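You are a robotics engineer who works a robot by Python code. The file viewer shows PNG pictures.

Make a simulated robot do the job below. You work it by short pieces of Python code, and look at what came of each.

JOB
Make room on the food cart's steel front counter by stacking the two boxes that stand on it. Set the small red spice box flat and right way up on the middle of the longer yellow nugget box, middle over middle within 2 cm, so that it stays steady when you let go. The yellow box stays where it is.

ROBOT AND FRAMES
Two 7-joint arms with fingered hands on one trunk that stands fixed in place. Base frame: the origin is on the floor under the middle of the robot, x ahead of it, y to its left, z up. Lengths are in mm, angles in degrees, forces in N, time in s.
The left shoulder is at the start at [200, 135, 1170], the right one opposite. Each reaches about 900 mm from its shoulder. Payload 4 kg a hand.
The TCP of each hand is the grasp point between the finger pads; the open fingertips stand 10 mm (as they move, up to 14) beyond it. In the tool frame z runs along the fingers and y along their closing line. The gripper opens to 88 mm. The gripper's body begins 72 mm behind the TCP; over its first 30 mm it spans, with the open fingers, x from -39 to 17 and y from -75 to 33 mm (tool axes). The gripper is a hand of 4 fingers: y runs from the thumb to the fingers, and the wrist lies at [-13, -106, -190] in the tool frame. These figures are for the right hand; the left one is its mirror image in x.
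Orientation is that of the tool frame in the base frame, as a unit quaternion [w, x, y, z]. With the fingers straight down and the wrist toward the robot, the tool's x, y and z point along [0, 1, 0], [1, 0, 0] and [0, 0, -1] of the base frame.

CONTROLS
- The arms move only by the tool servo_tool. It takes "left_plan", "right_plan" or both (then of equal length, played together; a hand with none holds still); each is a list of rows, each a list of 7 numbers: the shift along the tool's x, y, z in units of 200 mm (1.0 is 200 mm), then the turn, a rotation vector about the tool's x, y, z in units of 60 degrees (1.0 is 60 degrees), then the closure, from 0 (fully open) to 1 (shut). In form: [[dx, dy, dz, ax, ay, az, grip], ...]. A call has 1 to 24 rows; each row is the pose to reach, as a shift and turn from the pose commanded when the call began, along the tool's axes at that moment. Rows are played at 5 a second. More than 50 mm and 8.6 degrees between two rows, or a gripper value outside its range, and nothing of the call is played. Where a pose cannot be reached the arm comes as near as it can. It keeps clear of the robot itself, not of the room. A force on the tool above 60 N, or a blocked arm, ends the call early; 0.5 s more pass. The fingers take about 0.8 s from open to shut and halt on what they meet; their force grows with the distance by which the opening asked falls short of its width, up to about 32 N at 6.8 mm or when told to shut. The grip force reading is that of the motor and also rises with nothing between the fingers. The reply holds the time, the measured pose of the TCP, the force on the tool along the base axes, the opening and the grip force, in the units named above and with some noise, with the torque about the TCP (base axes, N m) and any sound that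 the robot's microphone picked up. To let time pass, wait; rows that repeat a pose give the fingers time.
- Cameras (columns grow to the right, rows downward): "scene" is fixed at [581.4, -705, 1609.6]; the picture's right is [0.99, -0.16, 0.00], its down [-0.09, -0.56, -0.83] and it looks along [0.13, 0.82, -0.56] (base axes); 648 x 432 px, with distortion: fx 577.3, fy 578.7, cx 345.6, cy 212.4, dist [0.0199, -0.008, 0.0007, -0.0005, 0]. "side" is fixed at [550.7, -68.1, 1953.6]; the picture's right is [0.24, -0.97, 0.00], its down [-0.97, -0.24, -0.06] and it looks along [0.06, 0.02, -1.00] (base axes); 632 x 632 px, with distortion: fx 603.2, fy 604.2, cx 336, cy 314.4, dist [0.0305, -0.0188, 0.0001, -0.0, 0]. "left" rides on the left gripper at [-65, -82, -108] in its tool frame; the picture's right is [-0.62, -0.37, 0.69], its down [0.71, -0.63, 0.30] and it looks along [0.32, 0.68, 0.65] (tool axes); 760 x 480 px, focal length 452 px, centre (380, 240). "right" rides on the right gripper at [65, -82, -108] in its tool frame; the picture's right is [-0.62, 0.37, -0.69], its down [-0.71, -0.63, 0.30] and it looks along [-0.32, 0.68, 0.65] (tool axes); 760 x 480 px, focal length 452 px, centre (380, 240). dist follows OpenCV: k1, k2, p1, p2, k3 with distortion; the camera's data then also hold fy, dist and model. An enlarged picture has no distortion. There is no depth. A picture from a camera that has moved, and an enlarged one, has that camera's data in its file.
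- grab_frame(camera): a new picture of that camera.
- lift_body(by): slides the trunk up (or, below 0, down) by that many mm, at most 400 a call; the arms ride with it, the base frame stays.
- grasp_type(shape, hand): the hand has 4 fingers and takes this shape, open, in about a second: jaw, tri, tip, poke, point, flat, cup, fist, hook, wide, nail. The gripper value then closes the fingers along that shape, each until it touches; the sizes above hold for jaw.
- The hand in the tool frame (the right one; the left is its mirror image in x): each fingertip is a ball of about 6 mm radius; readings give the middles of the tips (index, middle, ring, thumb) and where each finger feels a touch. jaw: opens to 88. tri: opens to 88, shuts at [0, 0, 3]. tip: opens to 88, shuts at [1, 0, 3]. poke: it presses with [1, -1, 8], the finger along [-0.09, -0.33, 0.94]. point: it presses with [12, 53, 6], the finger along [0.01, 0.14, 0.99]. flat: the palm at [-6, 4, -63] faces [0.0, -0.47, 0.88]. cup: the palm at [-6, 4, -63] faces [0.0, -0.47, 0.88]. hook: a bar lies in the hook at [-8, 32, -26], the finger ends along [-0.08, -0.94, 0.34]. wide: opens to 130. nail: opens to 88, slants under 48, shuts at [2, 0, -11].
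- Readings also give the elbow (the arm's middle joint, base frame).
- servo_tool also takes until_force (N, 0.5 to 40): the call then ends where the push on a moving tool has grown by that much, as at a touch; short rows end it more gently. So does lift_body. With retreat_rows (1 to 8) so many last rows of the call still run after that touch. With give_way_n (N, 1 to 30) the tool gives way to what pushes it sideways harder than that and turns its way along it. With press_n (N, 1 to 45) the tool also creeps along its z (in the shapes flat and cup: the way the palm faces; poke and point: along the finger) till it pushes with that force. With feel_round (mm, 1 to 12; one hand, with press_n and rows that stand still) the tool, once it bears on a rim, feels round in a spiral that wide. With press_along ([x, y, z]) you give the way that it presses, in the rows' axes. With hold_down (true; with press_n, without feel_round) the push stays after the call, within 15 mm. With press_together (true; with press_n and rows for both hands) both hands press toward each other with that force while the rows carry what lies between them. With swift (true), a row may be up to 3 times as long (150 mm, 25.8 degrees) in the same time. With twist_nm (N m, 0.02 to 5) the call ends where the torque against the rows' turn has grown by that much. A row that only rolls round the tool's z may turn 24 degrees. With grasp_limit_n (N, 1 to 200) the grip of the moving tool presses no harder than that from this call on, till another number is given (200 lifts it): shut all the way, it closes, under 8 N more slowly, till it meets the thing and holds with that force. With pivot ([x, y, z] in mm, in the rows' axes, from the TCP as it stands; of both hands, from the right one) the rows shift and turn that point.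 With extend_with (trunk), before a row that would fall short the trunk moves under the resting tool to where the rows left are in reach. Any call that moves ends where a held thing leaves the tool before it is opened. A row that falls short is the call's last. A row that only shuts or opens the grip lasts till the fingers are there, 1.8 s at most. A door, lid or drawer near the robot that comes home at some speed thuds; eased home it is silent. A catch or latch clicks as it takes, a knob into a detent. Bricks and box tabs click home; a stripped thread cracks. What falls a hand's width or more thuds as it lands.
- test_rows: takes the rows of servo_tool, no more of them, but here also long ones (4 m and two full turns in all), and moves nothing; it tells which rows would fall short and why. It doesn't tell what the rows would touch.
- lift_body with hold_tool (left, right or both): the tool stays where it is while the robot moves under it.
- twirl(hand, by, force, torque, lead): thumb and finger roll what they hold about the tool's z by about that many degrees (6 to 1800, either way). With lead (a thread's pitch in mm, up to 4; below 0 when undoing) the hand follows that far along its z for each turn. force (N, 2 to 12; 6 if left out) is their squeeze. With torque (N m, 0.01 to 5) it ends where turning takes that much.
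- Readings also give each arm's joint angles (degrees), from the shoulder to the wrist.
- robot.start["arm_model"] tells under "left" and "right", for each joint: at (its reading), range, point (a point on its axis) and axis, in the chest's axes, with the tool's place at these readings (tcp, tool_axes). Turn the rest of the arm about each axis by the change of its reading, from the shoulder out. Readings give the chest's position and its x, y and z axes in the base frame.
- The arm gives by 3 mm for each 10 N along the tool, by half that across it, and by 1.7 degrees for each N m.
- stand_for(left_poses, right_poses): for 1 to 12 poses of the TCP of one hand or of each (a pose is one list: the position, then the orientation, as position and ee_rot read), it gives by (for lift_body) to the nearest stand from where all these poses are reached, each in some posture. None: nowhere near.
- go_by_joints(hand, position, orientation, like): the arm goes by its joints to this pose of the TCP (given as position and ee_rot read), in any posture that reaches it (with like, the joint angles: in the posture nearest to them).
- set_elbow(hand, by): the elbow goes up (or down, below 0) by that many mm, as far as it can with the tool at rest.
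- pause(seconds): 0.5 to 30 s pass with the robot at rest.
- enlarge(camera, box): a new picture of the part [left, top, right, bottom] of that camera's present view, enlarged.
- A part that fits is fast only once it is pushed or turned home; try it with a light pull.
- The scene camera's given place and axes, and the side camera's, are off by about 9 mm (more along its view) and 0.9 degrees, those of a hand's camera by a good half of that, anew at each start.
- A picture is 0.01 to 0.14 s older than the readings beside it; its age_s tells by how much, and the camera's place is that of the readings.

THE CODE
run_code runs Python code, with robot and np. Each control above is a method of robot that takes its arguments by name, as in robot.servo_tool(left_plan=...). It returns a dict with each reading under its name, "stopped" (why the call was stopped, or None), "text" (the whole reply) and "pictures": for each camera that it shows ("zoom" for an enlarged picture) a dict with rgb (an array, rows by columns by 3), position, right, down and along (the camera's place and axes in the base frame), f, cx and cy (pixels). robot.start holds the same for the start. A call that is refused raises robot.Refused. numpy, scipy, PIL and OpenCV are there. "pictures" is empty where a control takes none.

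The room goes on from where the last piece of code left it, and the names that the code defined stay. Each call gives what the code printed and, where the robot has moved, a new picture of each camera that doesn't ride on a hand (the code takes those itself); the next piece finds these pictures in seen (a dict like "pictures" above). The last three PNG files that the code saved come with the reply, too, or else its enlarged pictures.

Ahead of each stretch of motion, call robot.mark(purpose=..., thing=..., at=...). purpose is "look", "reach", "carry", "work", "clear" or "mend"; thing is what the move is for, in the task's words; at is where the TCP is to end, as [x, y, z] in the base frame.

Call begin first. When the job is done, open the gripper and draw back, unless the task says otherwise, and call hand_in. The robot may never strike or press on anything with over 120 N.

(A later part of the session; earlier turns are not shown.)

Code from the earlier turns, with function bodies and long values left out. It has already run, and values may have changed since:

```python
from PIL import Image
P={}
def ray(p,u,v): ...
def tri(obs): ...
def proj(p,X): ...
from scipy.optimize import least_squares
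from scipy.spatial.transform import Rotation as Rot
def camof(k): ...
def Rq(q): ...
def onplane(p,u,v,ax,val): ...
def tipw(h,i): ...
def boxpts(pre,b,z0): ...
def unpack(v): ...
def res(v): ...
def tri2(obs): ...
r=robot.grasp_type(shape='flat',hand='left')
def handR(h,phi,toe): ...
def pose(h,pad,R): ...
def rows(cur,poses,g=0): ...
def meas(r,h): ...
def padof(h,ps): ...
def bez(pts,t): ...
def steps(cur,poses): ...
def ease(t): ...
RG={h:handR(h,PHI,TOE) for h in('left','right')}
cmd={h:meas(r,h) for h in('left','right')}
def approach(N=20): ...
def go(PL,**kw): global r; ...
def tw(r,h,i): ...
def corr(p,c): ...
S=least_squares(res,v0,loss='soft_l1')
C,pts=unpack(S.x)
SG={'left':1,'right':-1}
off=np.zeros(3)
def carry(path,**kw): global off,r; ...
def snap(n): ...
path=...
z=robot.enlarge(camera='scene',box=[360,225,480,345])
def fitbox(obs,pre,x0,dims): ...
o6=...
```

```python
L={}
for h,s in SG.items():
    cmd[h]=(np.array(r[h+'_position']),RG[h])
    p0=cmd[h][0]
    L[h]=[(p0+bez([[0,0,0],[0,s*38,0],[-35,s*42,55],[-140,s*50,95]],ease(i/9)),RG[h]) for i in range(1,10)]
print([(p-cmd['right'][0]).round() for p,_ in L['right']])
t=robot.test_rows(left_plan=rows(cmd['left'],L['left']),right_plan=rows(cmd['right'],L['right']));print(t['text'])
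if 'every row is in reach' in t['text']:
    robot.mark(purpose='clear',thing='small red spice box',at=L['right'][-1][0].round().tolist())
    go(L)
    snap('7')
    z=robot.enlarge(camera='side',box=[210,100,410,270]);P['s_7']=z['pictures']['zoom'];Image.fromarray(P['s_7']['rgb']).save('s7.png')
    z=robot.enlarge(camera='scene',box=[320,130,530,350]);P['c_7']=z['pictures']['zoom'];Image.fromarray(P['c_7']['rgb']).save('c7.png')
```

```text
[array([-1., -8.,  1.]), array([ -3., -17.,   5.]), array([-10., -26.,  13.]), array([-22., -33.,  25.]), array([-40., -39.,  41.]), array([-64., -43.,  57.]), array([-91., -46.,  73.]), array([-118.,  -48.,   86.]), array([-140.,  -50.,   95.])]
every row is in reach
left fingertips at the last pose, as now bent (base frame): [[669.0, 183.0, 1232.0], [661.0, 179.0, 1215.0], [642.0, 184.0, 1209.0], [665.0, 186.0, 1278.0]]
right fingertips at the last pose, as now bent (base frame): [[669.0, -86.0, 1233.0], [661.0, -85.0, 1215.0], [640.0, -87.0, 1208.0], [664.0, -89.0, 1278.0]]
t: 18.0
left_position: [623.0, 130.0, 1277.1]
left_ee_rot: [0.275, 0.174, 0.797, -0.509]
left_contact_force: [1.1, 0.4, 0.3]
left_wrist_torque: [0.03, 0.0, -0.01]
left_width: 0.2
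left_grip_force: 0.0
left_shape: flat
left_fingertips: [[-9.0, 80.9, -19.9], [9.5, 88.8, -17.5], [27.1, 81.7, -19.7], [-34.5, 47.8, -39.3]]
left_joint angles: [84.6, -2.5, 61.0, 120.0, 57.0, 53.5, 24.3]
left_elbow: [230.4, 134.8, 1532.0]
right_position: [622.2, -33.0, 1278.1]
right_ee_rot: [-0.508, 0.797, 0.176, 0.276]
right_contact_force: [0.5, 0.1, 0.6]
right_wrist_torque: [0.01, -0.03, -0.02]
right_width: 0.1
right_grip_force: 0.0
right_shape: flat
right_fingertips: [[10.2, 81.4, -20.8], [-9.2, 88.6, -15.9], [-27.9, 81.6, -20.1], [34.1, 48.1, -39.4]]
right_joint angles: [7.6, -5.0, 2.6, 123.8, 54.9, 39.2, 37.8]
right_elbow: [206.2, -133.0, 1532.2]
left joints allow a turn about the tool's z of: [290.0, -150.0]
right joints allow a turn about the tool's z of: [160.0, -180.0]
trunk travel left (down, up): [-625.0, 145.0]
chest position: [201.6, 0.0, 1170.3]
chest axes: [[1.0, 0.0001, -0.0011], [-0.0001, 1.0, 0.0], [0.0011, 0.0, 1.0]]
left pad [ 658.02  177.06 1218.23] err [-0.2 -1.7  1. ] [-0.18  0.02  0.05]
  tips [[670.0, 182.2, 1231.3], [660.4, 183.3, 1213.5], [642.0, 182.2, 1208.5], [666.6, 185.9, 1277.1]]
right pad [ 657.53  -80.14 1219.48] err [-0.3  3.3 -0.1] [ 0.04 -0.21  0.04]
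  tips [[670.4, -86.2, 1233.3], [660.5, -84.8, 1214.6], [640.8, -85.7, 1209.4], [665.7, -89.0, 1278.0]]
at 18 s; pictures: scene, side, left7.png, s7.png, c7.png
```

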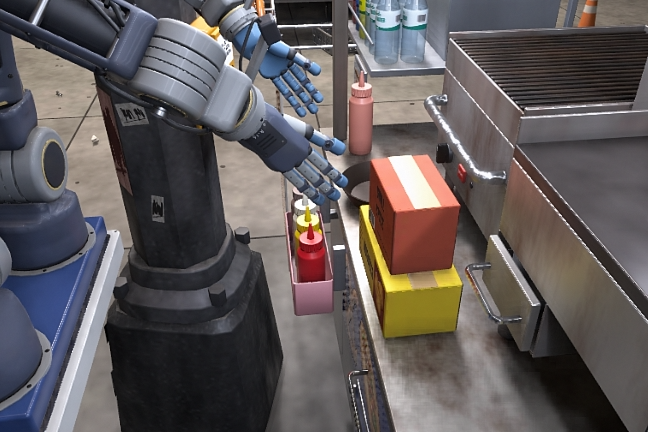

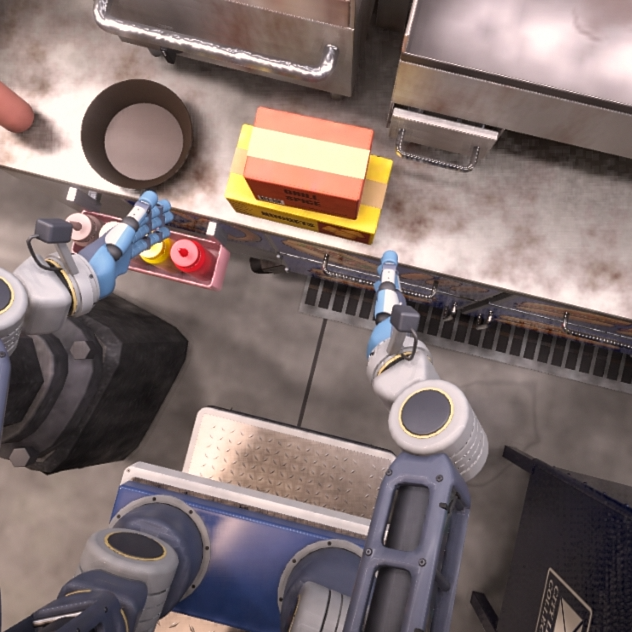

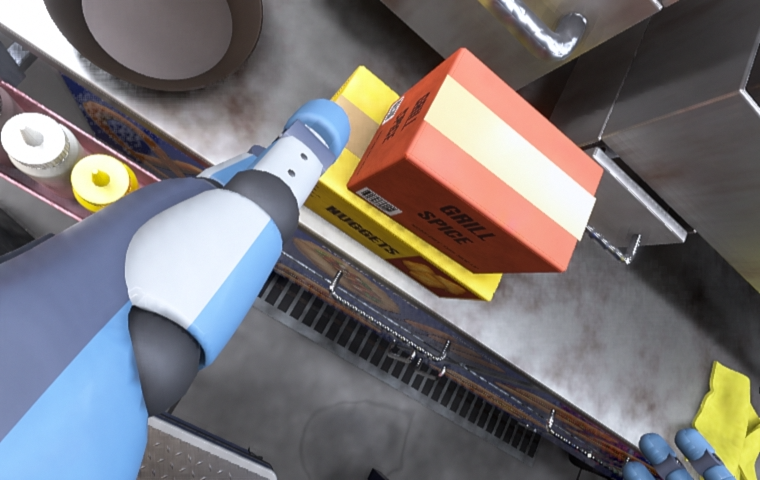

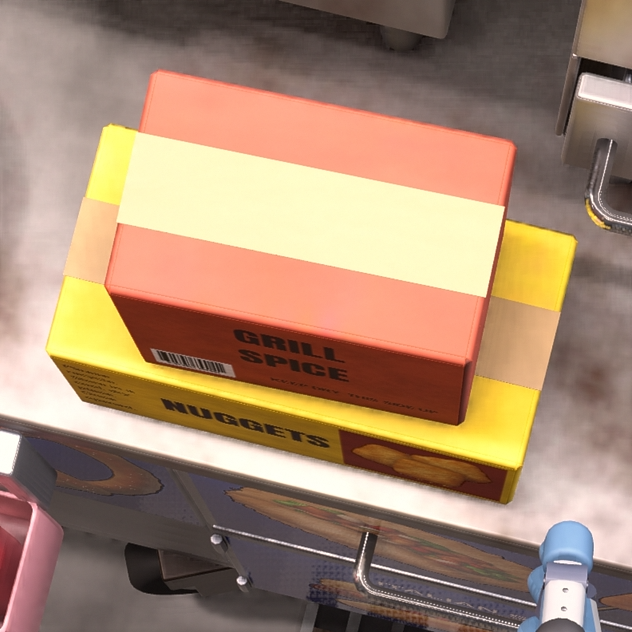

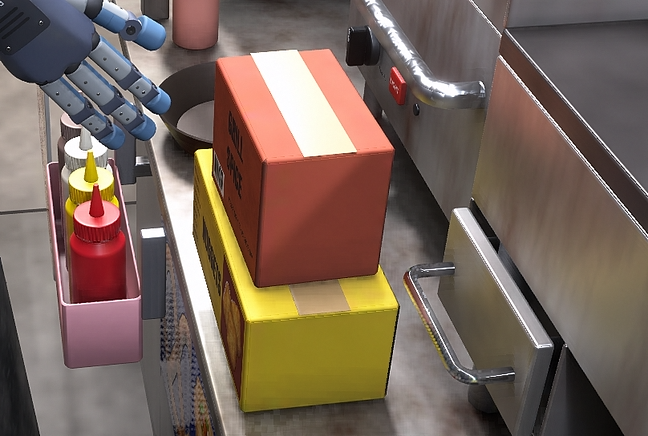

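```python
o7={'s_7':{'r_top_fl':(153,69),'r_top_fr':(515,143),'r_top_nl':(106,286),'r_top_nr':(470,362),'r_bot_nl':(146,362),'r_bot_nr':(461,425)},
    'c_7':{'r_top_nl':(217,58),'r_top_fl':(329,49),'r_top_nr':(264,162),'r_top_fr':(394,150),'r_bot_nr':(256,287),'r_bot_fr':(378,274)},
    'left7':{'r_top_fl':(463,47),'r_top_fr':(603,169),'r_top_nr':(565,271),'r_top_nl':(406,155),'r_bot_nl':(347,187)}}
y7={'s_7':{'y_top_nl':(48,353),'y_top_fl':(107,124),'y_top_nr':(520,469),'y_top_fr':(577,237),'y_bot_nr':(509,504),'y_bot_nl':(85,402)},
    'c_7':{'y_top_nl':(195,151),'y_top_nr':(247,321),'y_top_fr':(399,306),'y_bot_nr':(243,412)}}
a=fitbox(o7,'r',[798,48,1030],S.x[28:32]);b=fitbox(y7,'y',[798,48,932],S.x[35:39])
print('red',a,'\nyellow',b,'\noffset',np.linalg.norm(a[0][:2]-b[0][:2]),'yellow moved',b[0][:2]-S.x[32:34])
```

```text
red (array([ 798.49,   42.7 , 1029.92,   -0.22,    0.24,    2.09]), np.float64(1.8582517824353788)) 
yellow (array([798.41,  47.41, 931.05,  -0.48,  -0.17,  -0.01]), np.float64(0.9089039985713326)) 
offset 4.7110099202758855 yellow moved [ 0.18 -0.17]
at 18 s; pictures: none, as the robot has not moved
```

Request:
hand_in()

```text
Handed in.
```

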